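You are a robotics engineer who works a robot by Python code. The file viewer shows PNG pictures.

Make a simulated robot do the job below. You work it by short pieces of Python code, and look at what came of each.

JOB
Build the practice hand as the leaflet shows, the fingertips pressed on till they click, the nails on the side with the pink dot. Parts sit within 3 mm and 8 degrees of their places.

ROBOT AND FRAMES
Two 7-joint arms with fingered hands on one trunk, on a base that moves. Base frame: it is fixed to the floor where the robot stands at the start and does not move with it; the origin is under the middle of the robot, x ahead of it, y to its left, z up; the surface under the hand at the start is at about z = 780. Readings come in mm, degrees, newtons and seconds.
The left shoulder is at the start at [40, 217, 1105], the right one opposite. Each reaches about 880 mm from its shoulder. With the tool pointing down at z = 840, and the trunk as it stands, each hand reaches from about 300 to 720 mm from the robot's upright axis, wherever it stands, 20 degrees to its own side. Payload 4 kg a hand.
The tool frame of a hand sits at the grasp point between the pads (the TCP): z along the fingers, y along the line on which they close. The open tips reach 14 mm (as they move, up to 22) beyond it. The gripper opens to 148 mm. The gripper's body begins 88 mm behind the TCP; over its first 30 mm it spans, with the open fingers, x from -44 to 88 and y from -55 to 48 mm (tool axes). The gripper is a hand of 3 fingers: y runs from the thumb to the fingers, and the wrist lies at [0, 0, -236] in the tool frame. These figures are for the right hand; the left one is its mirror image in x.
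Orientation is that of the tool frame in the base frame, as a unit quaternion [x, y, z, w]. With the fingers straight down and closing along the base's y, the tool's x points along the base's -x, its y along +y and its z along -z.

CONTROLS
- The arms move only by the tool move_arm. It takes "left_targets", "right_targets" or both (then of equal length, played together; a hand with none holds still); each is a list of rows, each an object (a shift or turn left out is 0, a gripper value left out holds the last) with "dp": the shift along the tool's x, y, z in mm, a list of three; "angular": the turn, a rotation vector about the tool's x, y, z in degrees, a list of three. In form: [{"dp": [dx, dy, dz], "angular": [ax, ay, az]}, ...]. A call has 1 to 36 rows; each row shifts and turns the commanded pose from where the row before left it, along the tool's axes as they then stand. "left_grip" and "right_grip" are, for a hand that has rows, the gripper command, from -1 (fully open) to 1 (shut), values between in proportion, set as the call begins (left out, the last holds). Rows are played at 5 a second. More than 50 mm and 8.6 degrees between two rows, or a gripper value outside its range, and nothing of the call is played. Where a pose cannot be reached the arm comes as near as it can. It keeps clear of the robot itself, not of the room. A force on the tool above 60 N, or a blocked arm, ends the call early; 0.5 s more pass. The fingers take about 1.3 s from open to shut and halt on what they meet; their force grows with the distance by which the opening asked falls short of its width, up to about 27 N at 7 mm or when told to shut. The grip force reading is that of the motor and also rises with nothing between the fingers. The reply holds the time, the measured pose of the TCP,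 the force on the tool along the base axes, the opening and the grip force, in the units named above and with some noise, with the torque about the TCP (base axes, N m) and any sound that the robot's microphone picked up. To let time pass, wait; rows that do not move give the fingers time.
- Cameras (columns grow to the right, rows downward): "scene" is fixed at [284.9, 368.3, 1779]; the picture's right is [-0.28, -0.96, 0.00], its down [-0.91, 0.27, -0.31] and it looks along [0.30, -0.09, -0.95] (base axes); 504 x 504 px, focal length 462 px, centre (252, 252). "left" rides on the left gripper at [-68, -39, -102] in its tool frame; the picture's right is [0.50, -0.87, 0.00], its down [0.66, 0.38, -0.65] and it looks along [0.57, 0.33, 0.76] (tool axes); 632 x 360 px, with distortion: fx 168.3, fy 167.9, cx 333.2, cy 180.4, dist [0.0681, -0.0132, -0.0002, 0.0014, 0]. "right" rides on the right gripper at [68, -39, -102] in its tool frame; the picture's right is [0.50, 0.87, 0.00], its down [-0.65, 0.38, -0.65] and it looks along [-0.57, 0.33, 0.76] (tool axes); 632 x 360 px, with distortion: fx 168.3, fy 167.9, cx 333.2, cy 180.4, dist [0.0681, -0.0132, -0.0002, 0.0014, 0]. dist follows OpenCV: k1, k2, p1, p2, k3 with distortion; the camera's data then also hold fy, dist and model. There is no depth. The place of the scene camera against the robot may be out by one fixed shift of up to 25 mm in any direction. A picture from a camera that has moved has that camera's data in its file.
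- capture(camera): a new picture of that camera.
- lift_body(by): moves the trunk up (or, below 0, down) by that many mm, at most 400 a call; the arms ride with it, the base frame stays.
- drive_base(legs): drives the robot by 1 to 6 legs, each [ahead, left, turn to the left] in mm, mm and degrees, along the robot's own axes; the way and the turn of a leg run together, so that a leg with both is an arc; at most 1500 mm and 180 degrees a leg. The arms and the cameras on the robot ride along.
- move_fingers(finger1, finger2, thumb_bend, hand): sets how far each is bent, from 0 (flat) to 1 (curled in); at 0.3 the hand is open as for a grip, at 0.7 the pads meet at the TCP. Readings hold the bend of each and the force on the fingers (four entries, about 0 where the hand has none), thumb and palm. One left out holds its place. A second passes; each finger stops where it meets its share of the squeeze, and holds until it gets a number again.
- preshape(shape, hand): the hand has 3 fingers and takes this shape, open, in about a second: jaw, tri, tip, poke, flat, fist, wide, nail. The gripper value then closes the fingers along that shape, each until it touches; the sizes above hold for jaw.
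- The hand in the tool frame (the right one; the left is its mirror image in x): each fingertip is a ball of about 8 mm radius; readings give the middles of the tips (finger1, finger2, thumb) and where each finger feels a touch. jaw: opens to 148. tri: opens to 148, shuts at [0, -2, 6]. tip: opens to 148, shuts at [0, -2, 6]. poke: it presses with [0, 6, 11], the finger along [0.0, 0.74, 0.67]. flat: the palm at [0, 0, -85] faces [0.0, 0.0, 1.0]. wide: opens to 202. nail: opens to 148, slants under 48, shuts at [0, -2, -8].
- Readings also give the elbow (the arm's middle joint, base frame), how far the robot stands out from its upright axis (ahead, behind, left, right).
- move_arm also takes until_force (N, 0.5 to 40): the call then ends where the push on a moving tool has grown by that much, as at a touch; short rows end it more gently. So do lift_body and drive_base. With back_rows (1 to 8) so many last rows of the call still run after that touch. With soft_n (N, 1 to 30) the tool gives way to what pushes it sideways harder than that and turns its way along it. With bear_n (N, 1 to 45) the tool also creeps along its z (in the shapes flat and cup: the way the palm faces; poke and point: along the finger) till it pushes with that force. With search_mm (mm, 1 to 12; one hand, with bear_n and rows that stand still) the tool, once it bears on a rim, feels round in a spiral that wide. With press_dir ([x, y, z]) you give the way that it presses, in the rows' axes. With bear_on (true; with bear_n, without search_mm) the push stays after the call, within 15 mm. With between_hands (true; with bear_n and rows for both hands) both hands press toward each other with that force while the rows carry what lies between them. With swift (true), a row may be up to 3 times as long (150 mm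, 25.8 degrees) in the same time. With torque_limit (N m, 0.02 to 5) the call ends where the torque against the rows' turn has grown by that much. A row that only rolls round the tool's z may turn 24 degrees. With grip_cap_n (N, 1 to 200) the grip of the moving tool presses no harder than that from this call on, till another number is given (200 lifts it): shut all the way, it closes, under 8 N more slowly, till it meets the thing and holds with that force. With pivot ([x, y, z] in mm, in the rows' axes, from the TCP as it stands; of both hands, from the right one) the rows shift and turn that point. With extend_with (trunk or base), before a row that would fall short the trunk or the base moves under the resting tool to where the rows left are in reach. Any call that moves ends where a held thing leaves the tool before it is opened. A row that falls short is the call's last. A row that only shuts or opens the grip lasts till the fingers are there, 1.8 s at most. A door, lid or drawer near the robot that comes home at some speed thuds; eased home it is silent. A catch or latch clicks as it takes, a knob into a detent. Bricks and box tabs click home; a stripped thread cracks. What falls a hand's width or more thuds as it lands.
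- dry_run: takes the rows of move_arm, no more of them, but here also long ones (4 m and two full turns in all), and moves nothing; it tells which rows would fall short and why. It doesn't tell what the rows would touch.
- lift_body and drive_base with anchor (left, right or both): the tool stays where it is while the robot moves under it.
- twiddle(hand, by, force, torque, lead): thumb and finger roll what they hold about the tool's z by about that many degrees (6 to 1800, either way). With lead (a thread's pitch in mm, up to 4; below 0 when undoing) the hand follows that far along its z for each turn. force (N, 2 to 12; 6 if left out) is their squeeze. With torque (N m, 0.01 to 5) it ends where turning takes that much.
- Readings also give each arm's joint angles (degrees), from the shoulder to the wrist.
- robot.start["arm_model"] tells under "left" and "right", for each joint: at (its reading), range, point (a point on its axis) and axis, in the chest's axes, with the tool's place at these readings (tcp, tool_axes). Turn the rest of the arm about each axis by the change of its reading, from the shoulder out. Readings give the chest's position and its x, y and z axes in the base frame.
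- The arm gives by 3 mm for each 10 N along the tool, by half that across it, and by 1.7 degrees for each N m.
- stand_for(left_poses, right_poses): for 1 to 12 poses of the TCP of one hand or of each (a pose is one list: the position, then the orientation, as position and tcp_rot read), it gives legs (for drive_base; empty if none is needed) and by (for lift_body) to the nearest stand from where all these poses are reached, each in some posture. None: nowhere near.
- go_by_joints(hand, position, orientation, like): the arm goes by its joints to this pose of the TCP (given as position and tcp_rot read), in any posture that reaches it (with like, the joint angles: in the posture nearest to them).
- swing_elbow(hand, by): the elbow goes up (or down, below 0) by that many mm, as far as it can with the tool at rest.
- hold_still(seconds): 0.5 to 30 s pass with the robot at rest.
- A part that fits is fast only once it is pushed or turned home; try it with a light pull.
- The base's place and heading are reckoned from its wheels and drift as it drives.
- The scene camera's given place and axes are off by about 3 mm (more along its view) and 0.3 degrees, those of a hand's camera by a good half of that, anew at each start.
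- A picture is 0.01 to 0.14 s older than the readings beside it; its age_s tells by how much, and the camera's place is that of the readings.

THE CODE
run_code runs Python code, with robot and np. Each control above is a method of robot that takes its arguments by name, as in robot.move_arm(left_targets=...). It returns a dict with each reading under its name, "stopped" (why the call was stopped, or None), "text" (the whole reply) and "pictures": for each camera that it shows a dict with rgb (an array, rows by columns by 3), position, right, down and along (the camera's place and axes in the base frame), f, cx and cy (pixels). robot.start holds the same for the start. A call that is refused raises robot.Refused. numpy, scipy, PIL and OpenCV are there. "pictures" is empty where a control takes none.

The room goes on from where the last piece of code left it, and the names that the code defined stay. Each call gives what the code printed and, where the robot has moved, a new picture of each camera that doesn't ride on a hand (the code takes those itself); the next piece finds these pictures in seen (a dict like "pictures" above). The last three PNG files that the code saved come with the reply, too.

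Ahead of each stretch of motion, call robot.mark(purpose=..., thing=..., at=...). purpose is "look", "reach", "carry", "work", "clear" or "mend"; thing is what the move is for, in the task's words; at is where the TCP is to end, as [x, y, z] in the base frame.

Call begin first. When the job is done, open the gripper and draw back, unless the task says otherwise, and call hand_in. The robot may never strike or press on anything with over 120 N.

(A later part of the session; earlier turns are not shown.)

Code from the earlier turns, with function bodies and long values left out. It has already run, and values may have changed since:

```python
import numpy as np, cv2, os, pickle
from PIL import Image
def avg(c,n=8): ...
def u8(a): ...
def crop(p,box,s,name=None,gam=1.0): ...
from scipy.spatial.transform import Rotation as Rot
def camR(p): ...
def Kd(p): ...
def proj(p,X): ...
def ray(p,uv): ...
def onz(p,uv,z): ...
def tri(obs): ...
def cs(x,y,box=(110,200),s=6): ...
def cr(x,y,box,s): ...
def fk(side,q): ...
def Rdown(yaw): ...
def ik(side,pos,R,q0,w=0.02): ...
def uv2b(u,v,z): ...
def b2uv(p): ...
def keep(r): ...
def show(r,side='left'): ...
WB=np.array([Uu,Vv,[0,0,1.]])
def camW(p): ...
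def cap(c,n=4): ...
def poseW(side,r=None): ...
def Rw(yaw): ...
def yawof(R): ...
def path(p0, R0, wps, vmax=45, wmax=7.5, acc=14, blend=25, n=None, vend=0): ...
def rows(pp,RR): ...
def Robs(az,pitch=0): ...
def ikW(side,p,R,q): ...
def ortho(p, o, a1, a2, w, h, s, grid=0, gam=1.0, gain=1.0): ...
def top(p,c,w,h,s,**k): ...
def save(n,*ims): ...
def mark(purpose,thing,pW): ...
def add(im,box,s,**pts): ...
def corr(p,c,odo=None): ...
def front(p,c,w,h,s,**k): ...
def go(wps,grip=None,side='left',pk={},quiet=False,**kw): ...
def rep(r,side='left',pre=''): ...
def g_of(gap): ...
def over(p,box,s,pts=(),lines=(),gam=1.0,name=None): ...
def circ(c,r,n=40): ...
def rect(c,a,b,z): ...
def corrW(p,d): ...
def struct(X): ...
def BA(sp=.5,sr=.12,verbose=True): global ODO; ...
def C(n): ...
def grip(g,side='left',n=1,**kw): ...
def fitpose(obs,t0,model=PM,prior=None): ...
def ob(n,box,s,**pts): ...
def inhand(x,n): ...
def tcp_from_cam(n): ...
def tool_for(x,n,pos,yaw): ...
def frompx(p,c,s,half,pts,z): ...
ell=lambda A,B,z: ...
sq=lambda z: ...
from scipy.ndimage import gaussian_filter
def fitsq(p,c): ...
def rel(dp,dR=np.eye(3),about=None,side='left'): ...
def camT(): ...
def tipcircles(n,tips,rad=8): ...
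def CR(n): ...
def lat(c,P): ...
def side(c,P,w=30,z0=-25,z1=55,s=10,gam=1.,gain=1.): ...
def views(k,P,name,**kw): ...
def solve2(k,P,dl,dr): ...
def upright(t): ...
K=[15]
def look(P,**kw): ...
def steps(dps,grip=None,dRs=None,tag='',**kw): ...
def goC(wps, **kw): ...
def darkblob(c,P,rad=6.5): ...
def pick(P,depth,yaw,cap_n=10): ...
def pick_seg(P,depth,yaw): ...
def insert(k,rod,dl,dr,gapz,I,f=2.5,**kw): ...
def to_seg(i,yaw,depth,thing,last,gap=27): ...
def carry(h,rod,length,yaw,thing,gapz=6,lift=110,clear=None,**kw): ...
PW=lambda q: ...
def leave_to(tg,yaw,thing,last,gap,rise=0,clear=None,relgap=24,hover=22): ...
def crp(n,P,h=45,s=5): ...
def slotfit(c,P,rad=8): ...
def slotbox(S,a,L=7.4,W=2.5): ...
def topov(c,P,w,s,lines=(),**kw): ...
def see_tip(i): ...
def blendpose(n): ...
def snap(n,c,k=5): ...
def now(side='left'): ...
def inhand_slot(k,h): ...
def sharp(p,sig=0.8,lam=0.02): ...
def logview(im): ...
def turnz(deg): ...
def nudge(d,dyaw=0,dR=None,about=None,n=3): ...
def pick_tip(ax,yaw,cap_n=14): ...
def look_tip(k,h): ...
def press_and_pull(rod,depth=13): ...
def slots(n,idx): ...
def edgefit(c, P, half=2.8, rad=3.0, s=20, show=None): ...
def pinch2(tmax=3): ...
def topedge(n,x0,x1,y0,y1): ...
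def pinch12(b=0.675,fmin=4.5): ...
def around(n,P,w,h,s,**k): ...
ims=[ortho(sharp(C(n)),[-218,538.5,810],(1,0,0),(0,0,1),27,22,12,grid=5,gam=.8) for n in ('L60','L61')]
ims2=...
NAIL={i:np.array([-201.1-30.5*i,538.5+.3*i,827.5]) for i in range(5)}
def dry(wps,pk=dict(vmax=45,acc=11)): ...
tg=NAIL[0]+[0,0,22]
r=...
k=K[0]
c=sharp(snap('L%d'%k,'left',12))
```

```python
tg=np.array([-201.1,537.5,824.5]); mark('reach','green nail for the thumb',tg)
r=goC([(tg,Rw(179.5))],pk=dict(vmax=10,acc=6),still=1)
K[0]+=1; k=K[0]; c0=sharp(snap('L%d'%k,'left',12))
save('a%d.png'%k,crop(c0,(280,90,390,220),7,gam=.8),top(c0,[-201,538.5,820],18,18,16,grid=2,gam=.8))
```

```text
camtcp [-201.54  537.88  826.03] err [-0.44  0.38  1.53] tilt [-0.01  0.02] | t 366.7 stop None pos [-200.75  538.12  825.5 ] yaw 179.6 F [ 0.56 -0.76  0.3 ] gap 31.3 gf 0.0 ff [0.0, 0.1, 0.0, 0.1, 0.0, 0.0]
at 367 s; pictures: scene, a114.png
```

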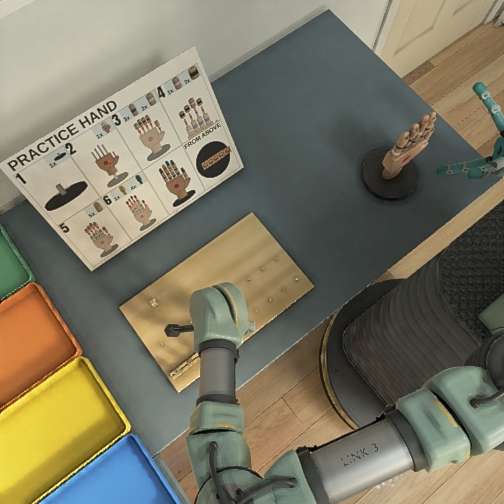

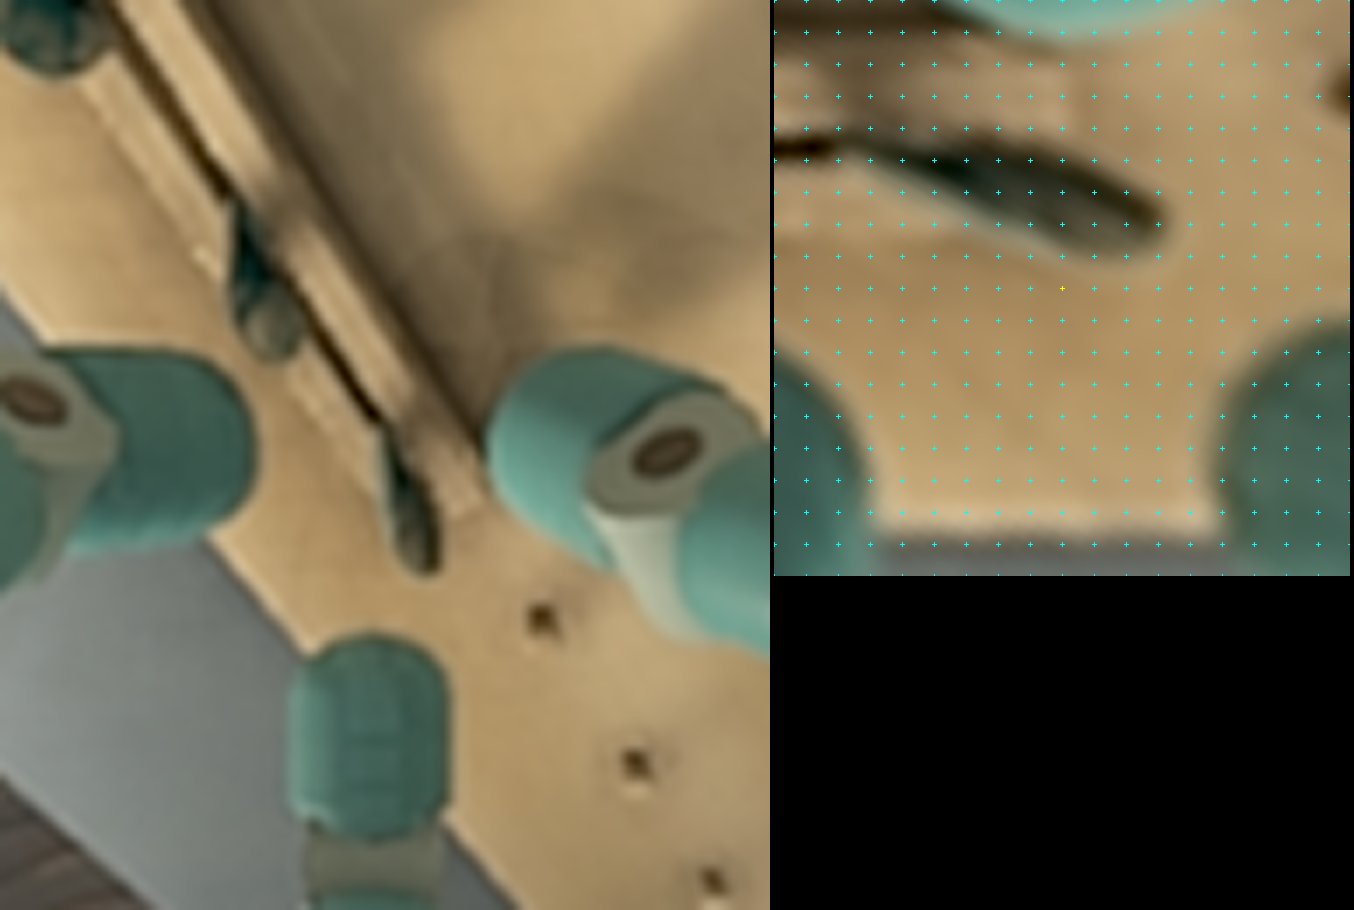

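```python
from scipy.optimize import least_squares, minimize
def nailpts(sh=dict()):
    H=sh.get('H',21.);W=sh.get('W',6.);A=sh.get('A',2.);T=sh.get('T',9.5);tw=sh.get('tw',3.15);th=sh.get('th',.9);y0=sh.get('y0',0.);cap_=sh.get('cap',7.);bot=sh.get('bot',.85);bend=sh.get('bend',0)
    s=np.r_[np.linspace(0,H-cap_,8),H-cap_+cap_*np.sin(np.linspace(0,np.pi/2,9))[1:]]
    w=np.where(s>H-cap_,W*np.sqrt(np.clip(1-((s-H+cap_)/cap_)**2,0,1)),W*(bot+(1-bot)*np.sin(np.pi/2*np.clip(s/(H-cap_),0,1))))
    t=np.linspace(-1,1,9); X=w[:,None]*t; Y=A*(X/W)**2-y0+bend*(s[:,None]/H)**2; Z=s[:,None]+0*X
    head=np.stack([X,Y,Z],-1); tab=np.array([[x,y,z] for x in(-tw,tw) for y in(-th,th) for z in(-T,0)])
    return head,tab
def nailmask(c,pos,Rn,box,s,sh={},tab=True):
    head,tb=nailpts(sh); m=np.zeros(((box[3]-box[1])*s,(box[2]-box[0])*s),np.uint8); f=lambda X:((proj(c,X@Rn.T+pos)-np.array(box[:2])+.5)*s-.5)
    tk=sh.get('tk',.4); a=f((head+[0,tk,0]).reshape(-1,3)).reshape(*head.shape[:2],2); b=f((head-[0,tk,0]).reshape(-1,3)).reshape(a.shape)
    for i in range(a.shape[0]-1):
        for j in range(a.shape[1]-1):
            cv2.fillConvexPoly(m,cv2.convexHull((np.r_[a[i:i+2,j:j+2].reshape(-1,2),b[i:i+2,j:j+2].reshape(-1,2)]*16).astype(np.int32)),255,shift=4)
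    if tab: cv2.fillConvexPoly(m,cv2.convexHull((f(tb)*16).astype(np.int32)),255,shift=4)
    return m
def nailov(c,pos,Rn,sh={},r=16,s=9,gam=.8,off=(0,0,5)):
    x,y=proj(c,[pos+Rn@np.array(off,float)])[0].round().astype(int); box=(x-r,y-r,x+r,y+r); im=crop(c,box,s,gam=gam).copy()
    cs,_=cv2.findContours(nailmask(c,pos,Rn,box,s,sh),cv2.RETR_EXTERNAL,cv2.CHAIN_APPROX_NONE); cv2.drawContours(im,cs,-1,(255,0,0),1); return im
def tealness(a): a=a.astype(float); return (a[...,1]-a[...,0])/(a[...,1]+a[...,0]+20)
VS=['L60','L61','L44','L113','L114','L32']; CS={n:sharp(C(n)) for n in VS}
Rx=lambda d:Rot.from_euler('x',-d,degrees=True).as_matrix()   # top leans to +v
sh=dict(H=21,A=2.)
ims=[nailov(CS[n],np.array([-201.1,539.2,802.]),Rx(4),sh,r=21,s=10,off=(0,0,10)) for n in VS]
Image.fromarray(np.vstack([np.hstack(ims[:3]),np.hstack(ims[3:])])).save('o114.png')
```

```text
at 367 s; pictures: o114.png
```

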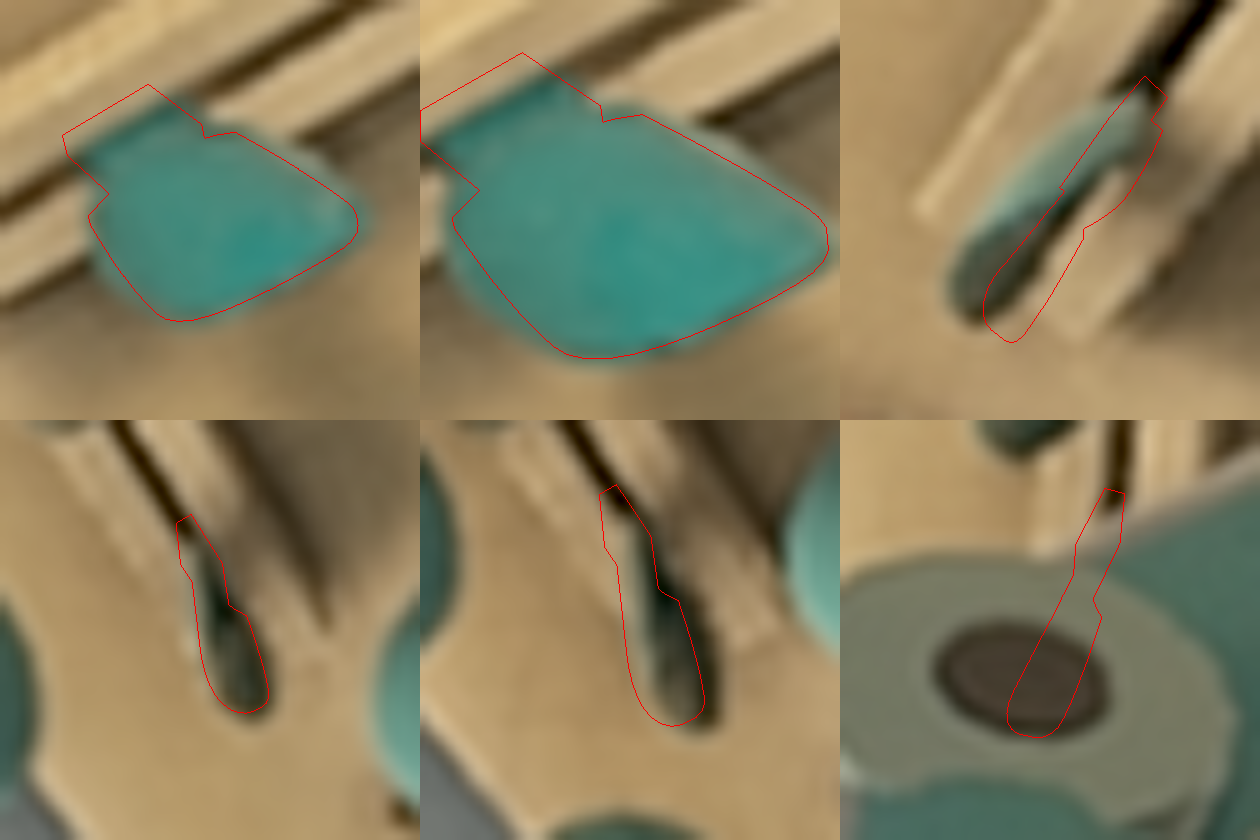

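```python
for i in NAIL: NAIL[i][2]=823.2
mark('reach','green nail for the thumb',now()[0]+[0,0,-2])
r=steps([[0.2,0,-1],[0.2,0,-1],[0,0,0]],grip=1,grip_cap_n=7.5)
for i in range(6):
    if min(r['left_finger forces'][j] for j in(0,1,4))>3: break
    r=keep(robot.hold_still(seconds=.5)); rep(r)
print(r['left_fingertips'])
K[0]+=1; k=K[0]; c=sharp(snap('L%d'%k,'left',12))
save('a%d.png'%k,crop(c,(290,95,380,205),8,gam=.7))
```

```text
cmd [ 0.4  0.  -2. ] got [ 1.77 -0.95 -1.55] camtcp [-199.77  536.93  824.48] | t 367.9 stop None pos [-199.38  536.4   823.7 ] yaw 179.6 F [0.07 0.72 1.1 ] gap 3.5 gf 0.1 ff [0.0, 0.7, 0.1, 0.0, 0.6, 0.0]
    >> left_touch: [-, [3.5, -1.3, 7.3], [0.5, -2.2, 8.2]]
 | t 368.4 stop None pos [-199.44  536.53  823.7 ] yaw 179.6 F [-1.14  0.66  0.5 ] gap 0.8 gf 7.6 ff [3.6, 5.1, 0.0, 0.1, 5.8, 0.0]
    >> left_mean force: [-0.24, -0.01, 0.92]
    >> left_touch: [[-3.9, -0.1, 5.9], [3.1, 0.2, 5.5], [0.3, -3.2, 6.8]]
    >> right_mean force: [-0.04, 0.03, -0.15]
[[-7.9, 5.0, 4.6], [6.5, 4.4, 6.6], [-0.2, -7.8, 6.4]]
at 368 s; pictures: scene, a115.png
```

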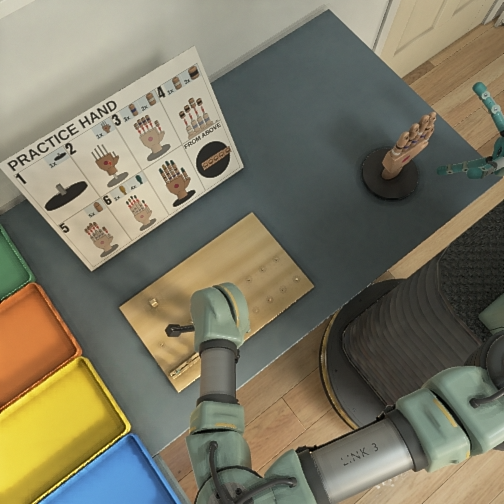

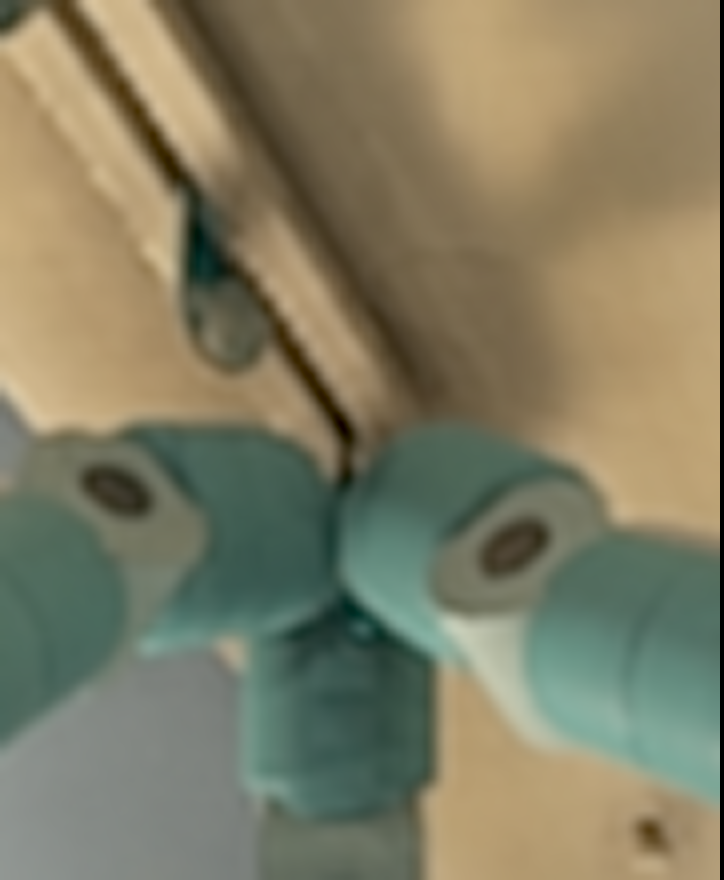

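```python
a,R=now(); tg=np.array([390.3,595.5,961.]); mark('carry','green nail for the thumb',tg)
r=goC([(a+[0,0,120],R,85),(np.array([200,590,1070]),None,120),(np.array([397,589,1068]),Rw(181),35),(np.array([395,591,975]),None,12),(tg,None)],pk=dict(vmax=45,acc=7),still=1); print(r['left_fingertips'])
k=look(np.array([390.3,599,920.4]),z0=-20,z1=55)
c=sharp(snap('L%d'%k,'left',16)); q=sharp(snap('R%d'%k,'right',16))
save('a%d.png'%k,crop(c,(290,95,380,205),7,gam=.7),crop(q,(330,110,410,200),8,gam=.7))
```

```text
camtcp [389.95 595.84 958.94] err [-0.35  0.34 -2.06] tilt [ 0.12 -0.13] | t 374.7 stop None pos [390.32 595.8  958.2 ] yaw 180.7 F [-0.21  0.83 -0.4 ] gap 1.7 gf 7.3 ff [4.4, 6.6, 0.0, 0.0, 9.7, 0.0]
    >> left_touch: [[-3.8, -0.4, 5.0], [3.6, -0.7, 6.3], [0.0, -2.8, 5.3]]
[[-6.7, 4.3, 5.3], [6.2, 3.0, 6.4], [-0.2, -7.8, 6.4]]
latL [-0.47 -0.88  0.  ] latR [0.89 0.45 0.  ]
at 375 s; pictures: scene, v116.png, a116.png
```

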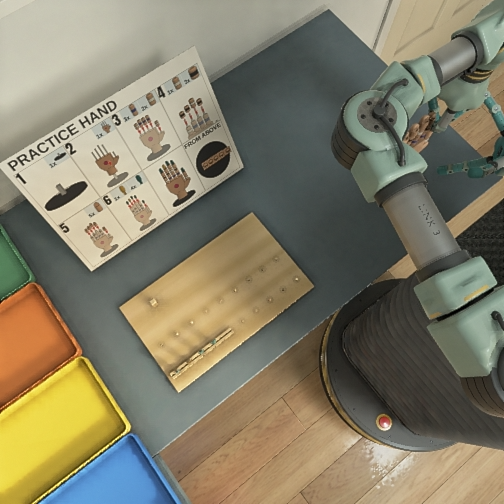

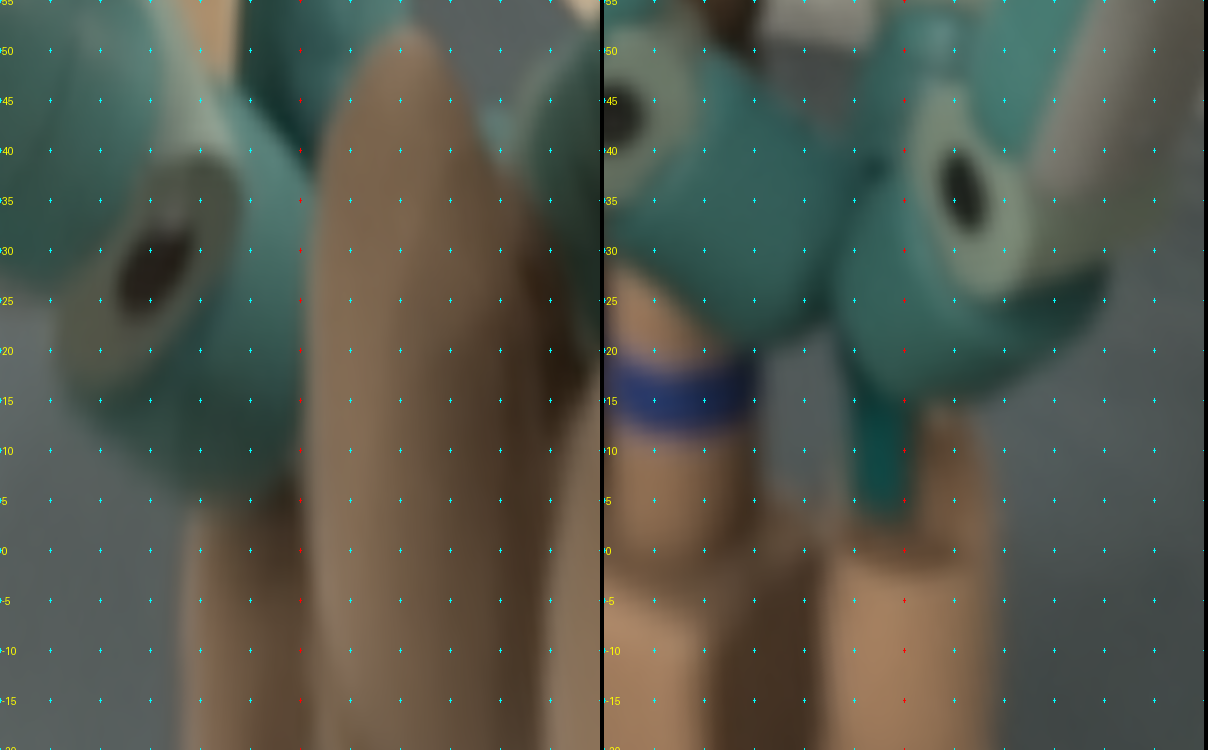

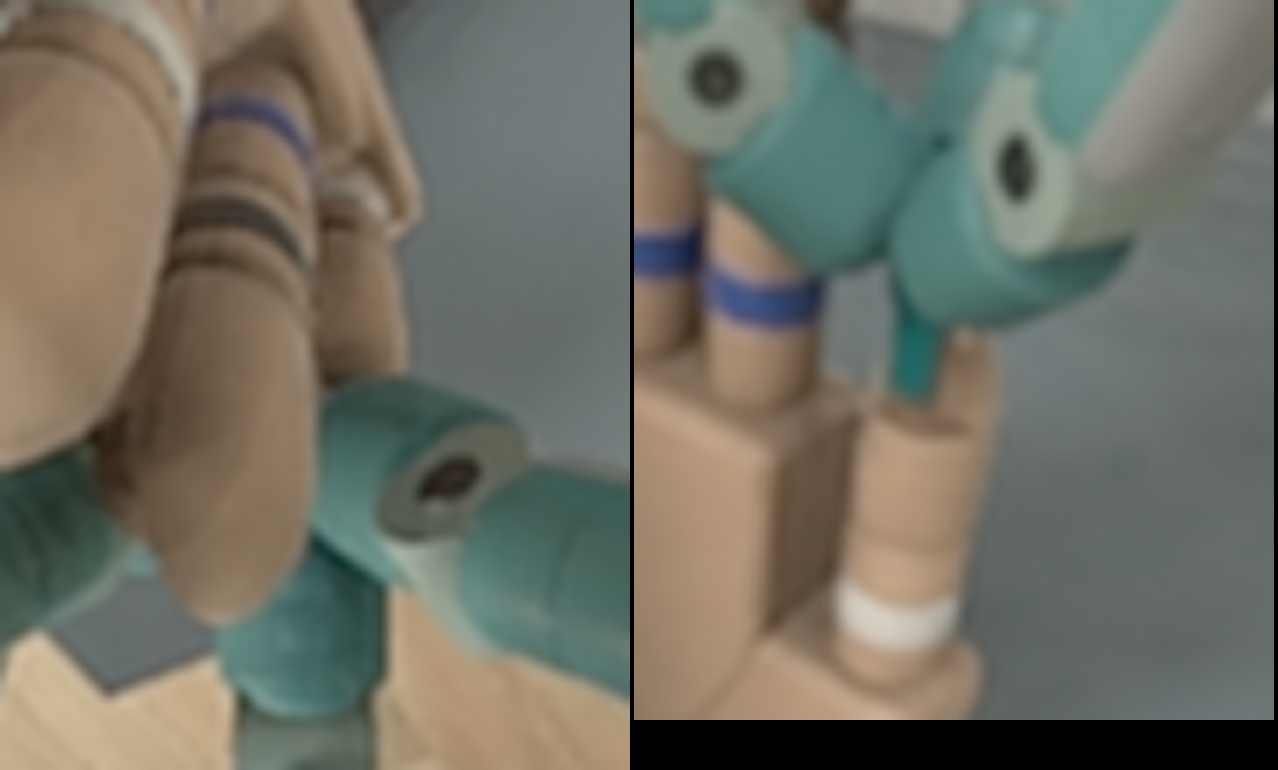

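```python
mark('look','green nail for the thumb',now()[0]+[10,0,3])
r=steps([[3,0,1],[4,0,1],[3,0,1],[0,0,0]])
k=look(np.array([400,597,927.]),z0=-20,z1=40)
c=sharp(snap('L%d'%k,'left',20)); q=sharp(snap('R%d'%k,'right',20))
save('a%d.png'%k,crop(c,(310,125,360,175),14,gam=.6),crop(q,(355,125,405,175),14,gam=.7))
```

```text
cmd [10  0  3] got [ 8.64 -1.01  3.73] camtcp [398.6  594.83 962.67] | t 375.6 stop None pos [398.61 595.01 961.8 ] yaw 180.7 F [ 0.1  -0.58  0.3 ] gap 1.7 gf 7.6 ff [4.6, 6.6, 0.1, 0.0, 9.7, 0.0]
    >> left_touch: [[-4.4, -1.6, 5.0], [2.4, -1.3, 6.6], [-0.2, -2.9, 5.7]]
latL [-0.47 -0.88  0.  ] latR [0.92 0.4  0.  ]
at 376 s; pictures: scene, v117.png, a117.png
```

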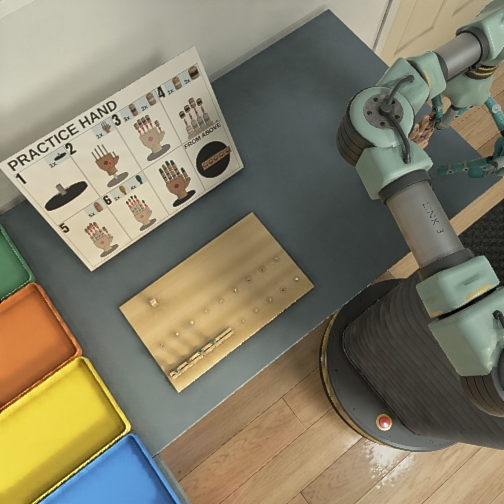

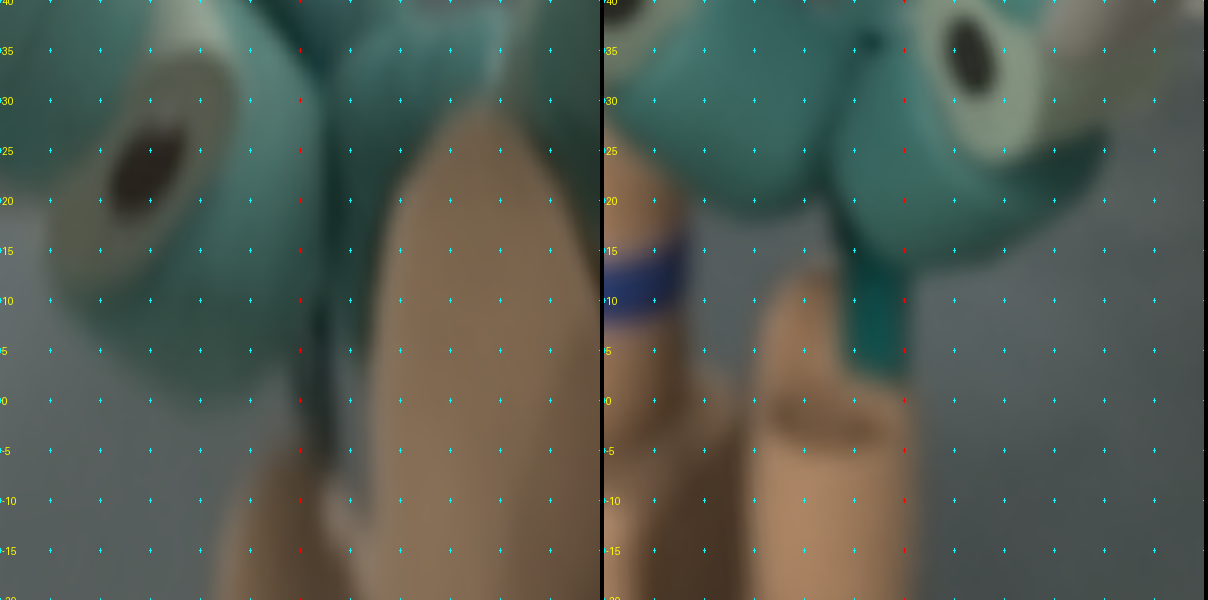

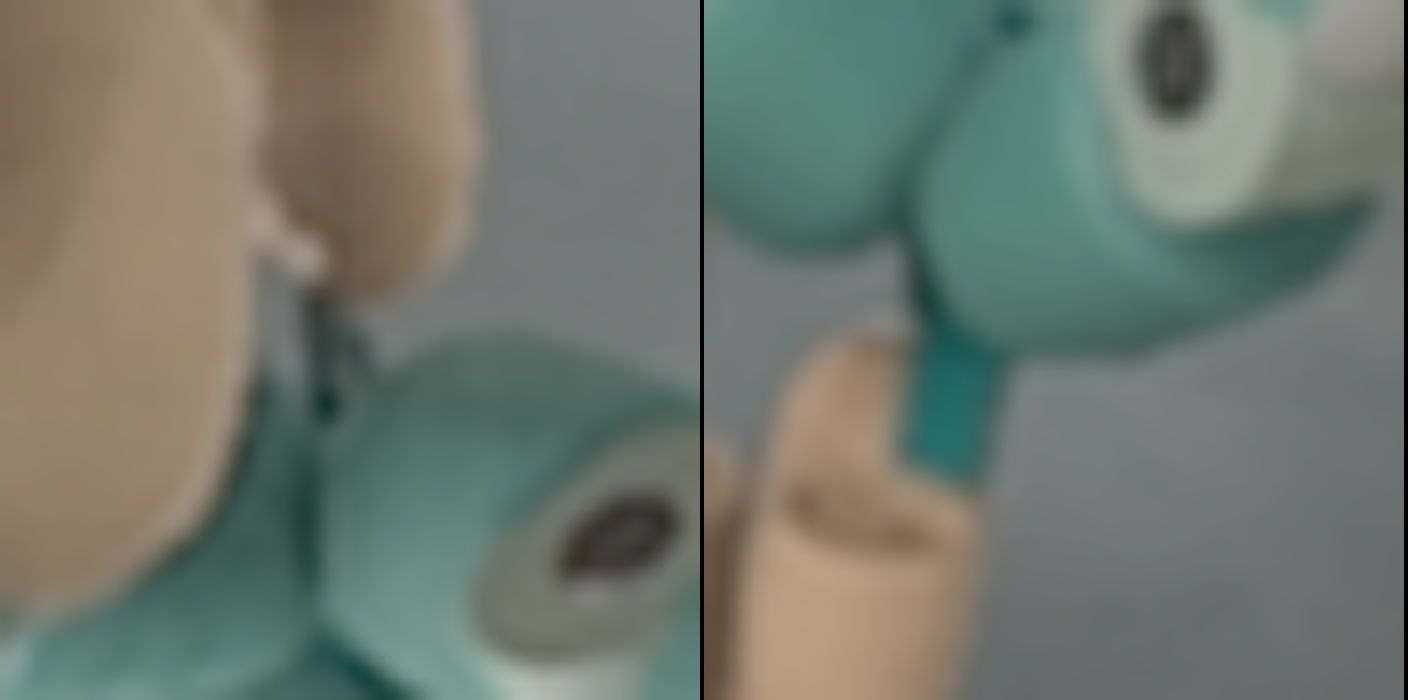

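```python
mark('carry','green nail for the thumb',[391.7,596.5,957])
r=steps([[-2.2,.3,-1.5],[-2.2,.5,-1.5],[-1.4,.5,-1.5],[-.3,.2,-1],[0,0,0]],until_force=2)
def look2(P,s=16,w=18,z0=-14,z1=26,n=20,gl=.65,gr=.75,nm='v'):
    K[0]+=1; k=K[0]; snap('L%d'%k,'left',n); snap('R%d'%k,'right',n)
    save('%s%d.png'%(nm,k),side(sharp(CR('L%d'%k)),P,w=w,z0=z0,z1=z1,s=s,gam=gl),side(sharp(CR('R%d'%k)),P,w=w,z0=z0,z1=z1,s=s,gam=gr)); print('k',k,'latL',lat(CR('L%d'%k),P),'latR',lat(CR('R%d'%k),P)); return k
PT=np.array([391,598.4,920.4]); k=look2(PT)
save('w%d.png'%k,side(sharp(CR('L117')),PT,w=18,z0=-14,z1=26,s=16,gam=.65),side(sharp(CR('R117')),PT,w=18,z0=-14,z1=26,s=16,gam=.75))
```

```text
cmd [-6.1  1.5 -5.5] got [-5.21  2.56 -6.39] camtcp [393.39 597.39 956.28] | t 377.5 stop stopped in row 5 (left hand): the force on the tool changed by as much as was asked; the commanded pose now lies on the row's line, as far along as the tool got pos [393.75 597.68 956.2 ] yaw 180.7 F [1.02 0.14 2.  ] gap 1.7 gf 7.1 ff [4.6, 6.9, 0.0, 0.0, 9.8, 0.0]
    >> left_touch: [[-3.5, -1.2, 5.0], [3.4, -1.4, 5.4], [-0.4, -3.5, 5.8]]
    >> stopped in row 5 (left hand): the force on the tool changed by as much as was asked; the commanded pose now lies on the row's line, as far along as the tool got
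k 118 latL [-0.5  -0.86  0.  ] latR [0.9  0.44 0.  ]
at 377 s; pictures: scene, v118.png, w118.png
```

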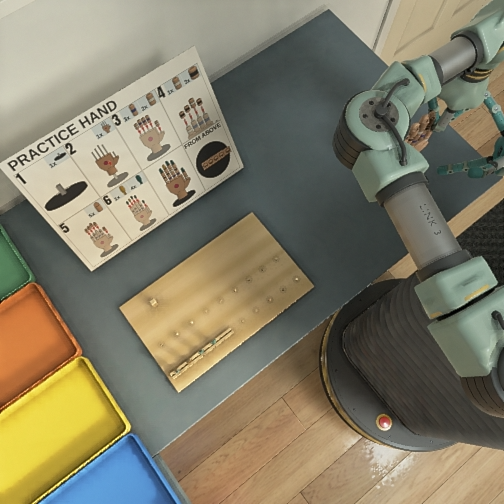

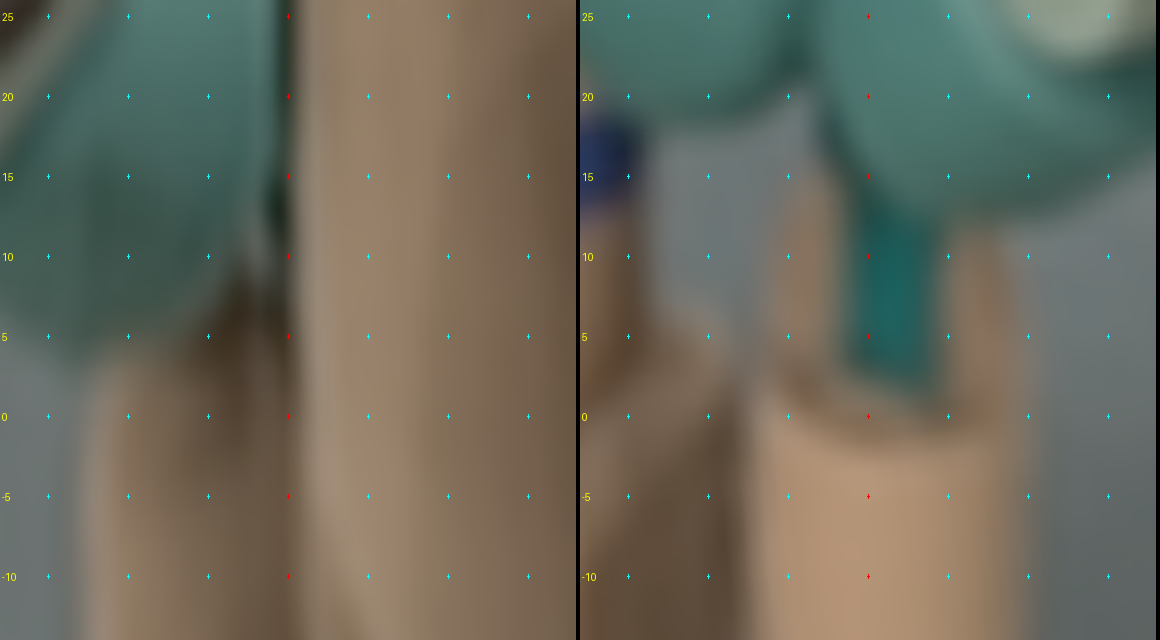

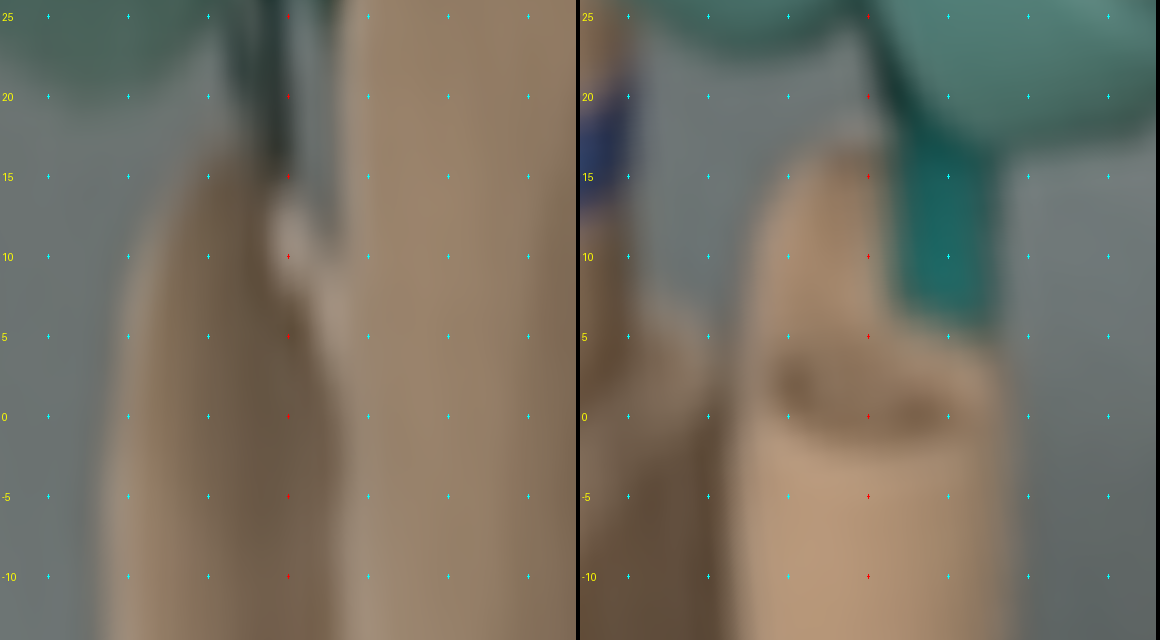

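```python
def mf(t=0.6):
    r=keep(robot.hold_still(seconds=t)); f=WB@np.array(r['left_mean force']); print('meanF',f,'M',r['left_moment']); return f
mf()
def prof(n,P,z0,z1,w=16,s=10):
    c=CR(n); a=lat(c,P); im=ortho(c,np.array(P)+[0,0,(z0+z1)/2],a,(0,0,1),w,(z1-z0)/2,s).astype(float); return (np.arange(im.shape[1])+.5)/s-w,im.mean(0)
def cross(x,y,x0,x1):
    m=(x>=x0)&(x<=x1); g=np.abs(np.gradient(gaussian_filter(y,2)))[m]; w=np.clip(g-.5*g.max(),0,None); return (w*x[m]).sum()/w.sum()
red=lambda p:(p[:,0]-p[:,2])/(p.sum(1)+30)
for n in ('R116','R117','R118'):
    x,p=prof(n,PT,-12,-6); print(n,'tip edges',cross(x,red(p),-11,-5),cross(x,red(p),6,13))
    x,p=prof(n,PT+[0,0,0],14,18,w=30); print('   blue ring right edge',cross(x,p[:,1],-18,-10))
for n in ('L116','L117','L118'):
    x,p=prof(n,PT,-12,-4); print(n,'back edge',cross(x,red(p),-15,-9))
```

```text
meanF [ 0.29 -0.01  1.94] M [0.01, 0.01, 0.0]
R116 tip edges -9.058774455965048 9.08164098336915
   blue ring right edge -14.609746529883534
R117 tip edges -9.15066084511517 9.027276710609787
   blue ring right edge -14.557481219141158
R118 tip edges -7.020134639919948 9.967544615661486
   blue ring right edge -13.747095915741117
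L116 back edge -12.063669723616679
L117 back edge -11.5556864671403
L118 back edge -12.774242528980741
at 378 s; pictures: scene
```

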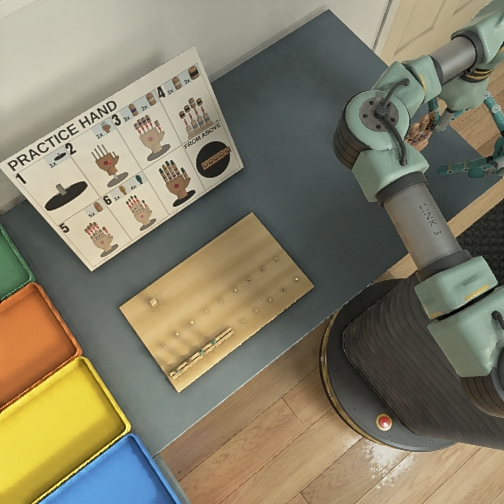

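```python
r=steps([[0,0,1.2],[-.7,-.4,.6],[-.8,-.4,0],[0,0,0],[0,0,0]])
def meas(k,P,zr=(-12,-6),zt=(4,9)):
    x,p=prof('R%d'%k,P,*zr); e=cross(x,red(p),-12,-4),cross(x,red(p),5,13)
    x,p=prof('R%d'%k,P,*zt); t=np.clip((p[:,1]-p[:,0])/(p[:,1]+p[:,0]+20),-.2,1); m=np.abs(x-np.mean(e))<8; t0=np.median(np.sort(t[m])[:30]); w=np.clip((t-t0)/(t[m].max()-t0),0,1)*m; w=np.clip(w*2-.5,0,1); tc=(w*x).sum()/w.sum()
    x,p=prof('L%d'%k,P,-12,-4); b=cross(x,red(p),-16,-8); a,R=tcp_from_cam('L%d'%k); tl=(a-P)@lat(CR('L%d'%k),P)
    print('R: tip centre %.2f (w %.1f) tab %.2f (w %.1f) diff %.2f | L: back %.2f tcp %.2f diff %.2f'%(np.mean(e),e[1]-e[0],tc,w.sum()/10,tc-np.mean(e),b,tl,tl-b))
k=look2(PT); meas(118,PT); meas(k,PT)
```

```text
cmd [-1.5 -0.8  1.8] got [-0.77 -0.16  2.24] camtcp [392.67 597.21 958.52] | t 379.1 stop None pos [392.39 597.24 958.1 ] yaw 180.7 F [ 0.34 -0.78  0.2 ] gap 1.7 gf 7.8 ff [4.4, 6.5, 0.0, 0.1, 9.6, 0.0]
    >> left_mean force: [-0.16, -0.45, 0.3]
    >> left_touch: [[-3.0, -1.8, 4.7], [2.6, -1.0, 6.2], [-0.7, -2.2, 6.4]]
    >> right_mean force: [-0.14, 0.0, 0.03]
k 119 latL [-0.5  -0.87  0.  ] latR [0.9  0.44 0.  ]
R: tip centre 1.60 (w 16.7) tab 1.47 (w 4.7) diff -0.13 | L: back -12.77 tcp -0.33 diff 12.44
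R: tip centre 1.07 (w 16.8) tab -0.34 (w 5.1) diff -1.41 | L: back -13.24 tcp 0.20 diff 13.44
at 379 s; pictures: scene, v119.png
```

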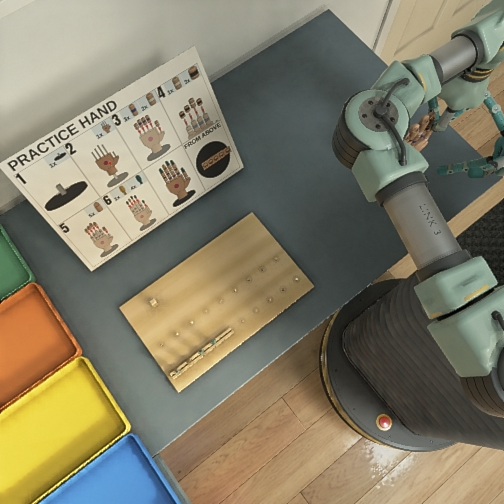

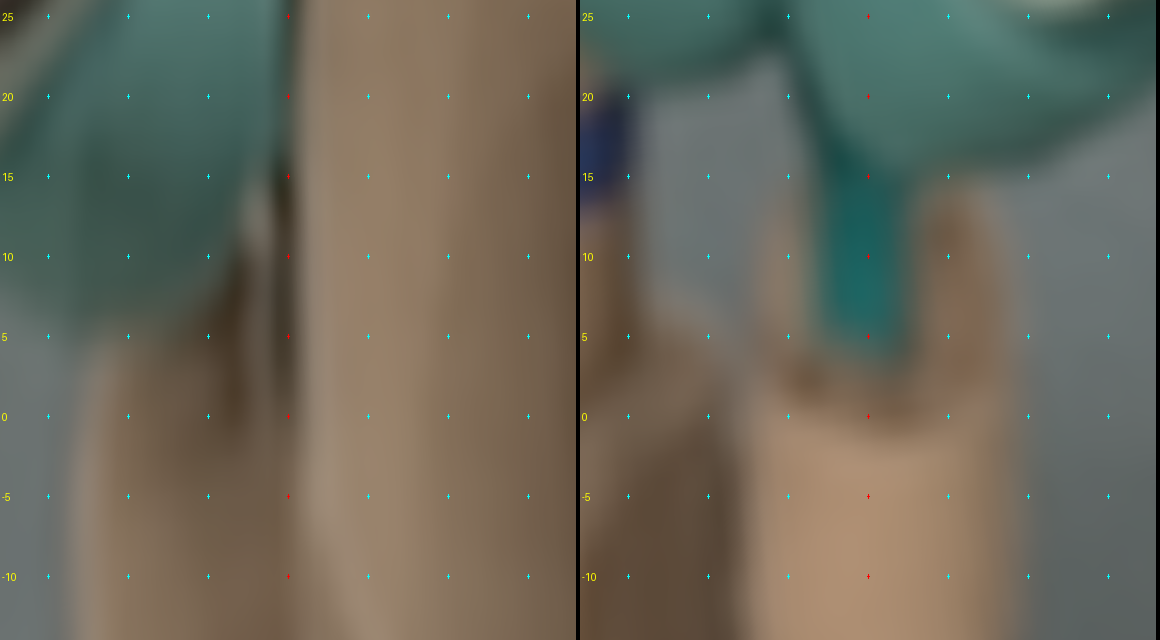

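```python
mark('carry','green nail for the thumb',now()[0]+[0,0,-8])
r=steps([[-.05,0,-1]]*8+[[0,0,0]],until_force=1.8)
k=look2(PT); meas(k,PT,zt=(3,8))
```

```text
cmd [-0.4  0.  -8. ] got [-2.11 -0.73 -8.72] camtcp [390.56 596.48 949.8 ] | t 381.1 stop None pos [391.53 595.87 949.3 ] yaw 180.7 F [-0.09 -0.5   0.6 ] gap 1.7 gf 7.1 ff [4.5, 6.9, 0.0, 0.0, 9.6, 0.0]
    >> left_touch: [[-4.4, -0.7, 4.0], [3.4, -0.8, 6.0], [-0.1, -3.4, 6.7]]
k 120 latL [-0.48 -0.88  0.  ] latR [0.9  0.44 0.  ]
R: tip centre 1.16 (w 16.9) tab -0.59 (w 5.2) diff -1.75 | L: back -11.77 tcp 1.89 diff 13.66
at 381 s; pictures: scene, v120.png
```

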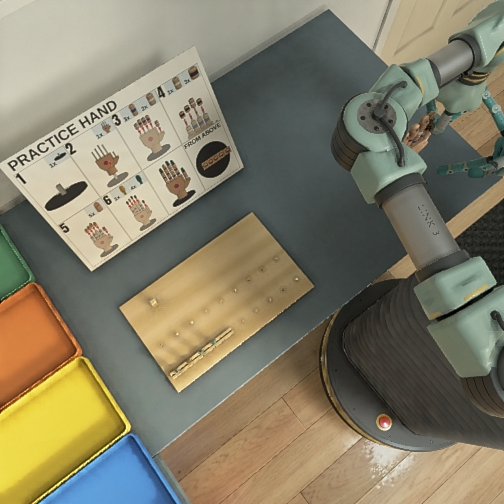

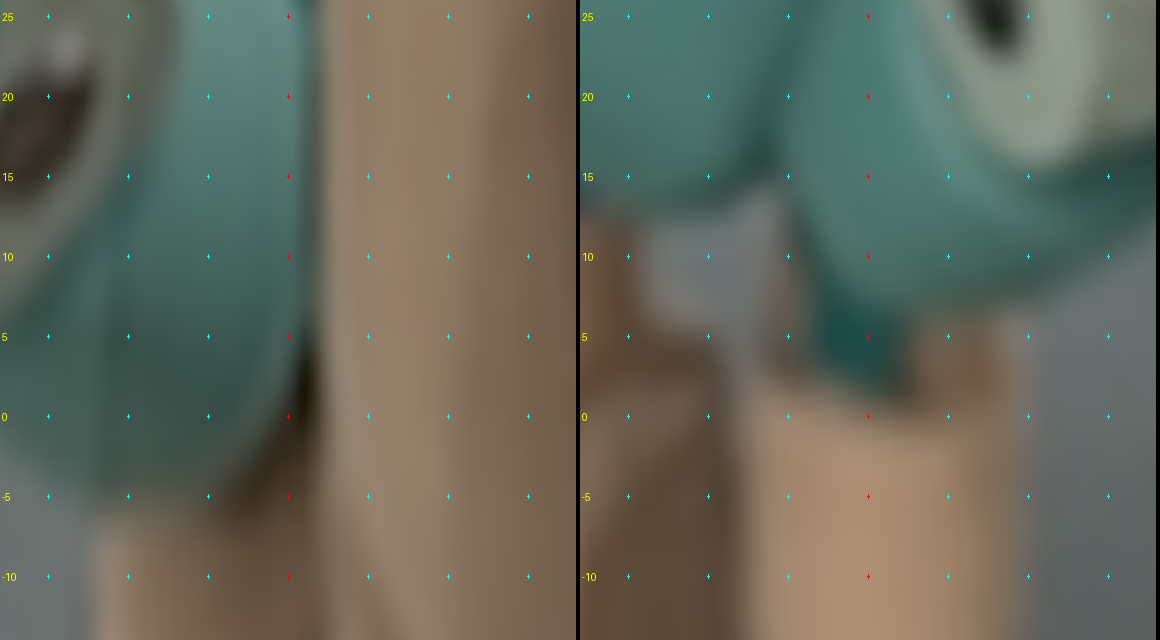

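```python
mark('work','green nail for the thumb',now()[0]+[0,0,-3])
r=steps([[0,0,-1]]*5+[[0,0,0]],until_force=3); print(r['left_fingertips'])
k=look2(PT)
```

```text
cmd [ 0  0 -5] got [ 0.87 -0.09 -2.18] camtcp [391.43 596.39 947.62] | t 382.9 stop stopped in row 6 (left hand): the force on the tool changed by as much as was asked; the commanded pose now lies on the row's line, as far along as the tool got pos [391.34 596.48 947.  ] yaw 180.7 F [-0.43  0.28  1.3 ] gap 1.8 gf 7.0 ff [4.5, 6.8, 0.1, 0.0, 10.4, 0.0]
    >> left_touch: [[-4.0, -1.6, 4.6], [2.8, -1.0, 6.7], [-0.3, -4.7, 6.4]]
    >> stopped in row 6 (left hand): the force on the tool changed by as much as was asked; the commanded pose now lies on the row's line, as far along as the tool got
[[-6.7, 4.3, 5.3], [6.2, 3.0, 6.4], [-0.2, -7.8, 6.4]]
k 121 latL [-0.48 -0.87  0.  ] latR [0.9  0.44 0.  ]
at 383 s; pictures: scene, v121.png
```

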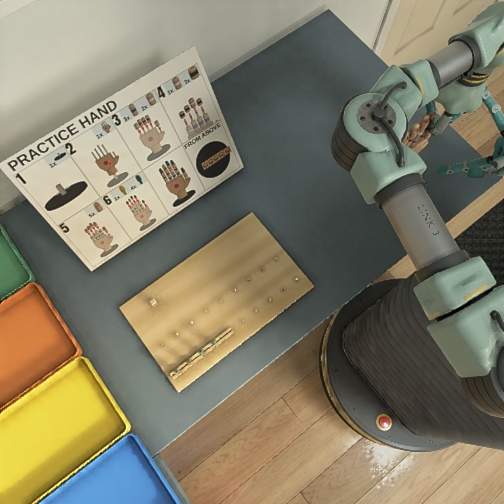

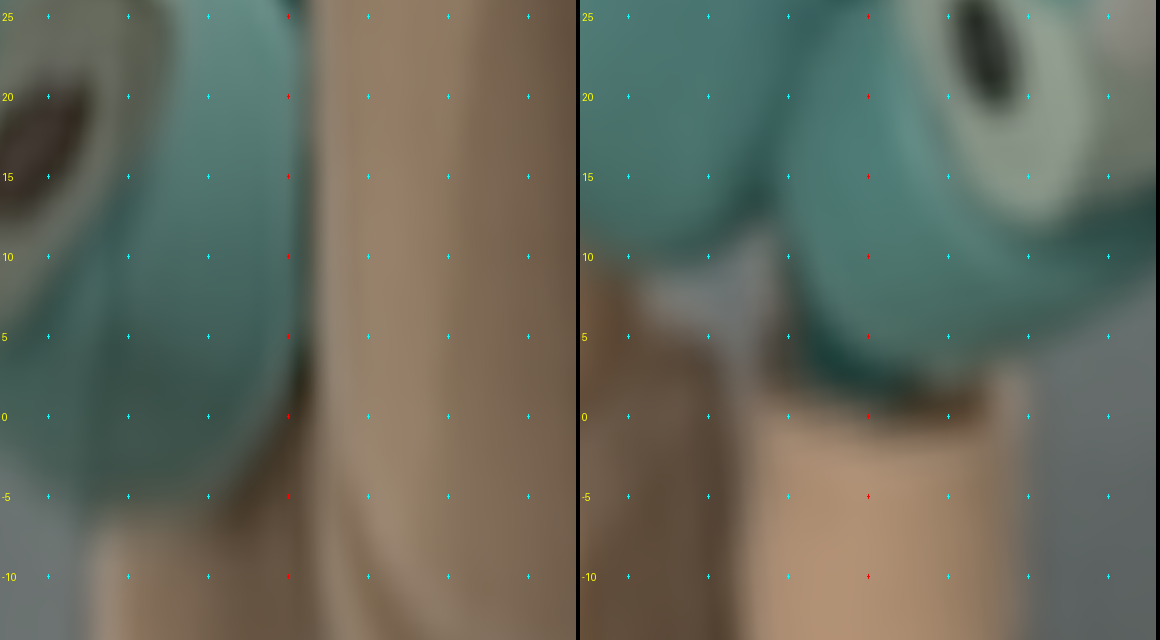

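```python
a,R=now(); mark('clear','green nail for the thumb',a+[5,-6,40])
r=steps([[0,0,0]]*2,grip=g_of(18),grip_cap_n=12); print(r['left_fingertips'])
k=look2(PT,z0=-8,z1=32)
```

```text
cmd [0 0 0] got [ 0.   -0.04  0.31] camtcp [391.44 596.34 947.94] | t 384.2 stop None pos [391.3  596.38 947.4 ] yaw 180.7 F [ 0.11 -0.26 -0.2 ] gap 17.4 gf 0.0 ff [0.0, 0.0, 0.0, 0.0, 0.1, 0.1]
    >> left_mean force: [-0.14, 0.12, -0.01]
    >> right_mean force: [-0.02, 0.05, 0.38]
[[-14.0, 8.6, 5.6], [15.3, 7.7, 6.6], [-0.6, -16.8, 6.0]]
k 122 latL [-0.48 -0.88  0.  ] latR [0.9  0.44 0.  ]
at 384 s; pictures: scene, v122.png
```

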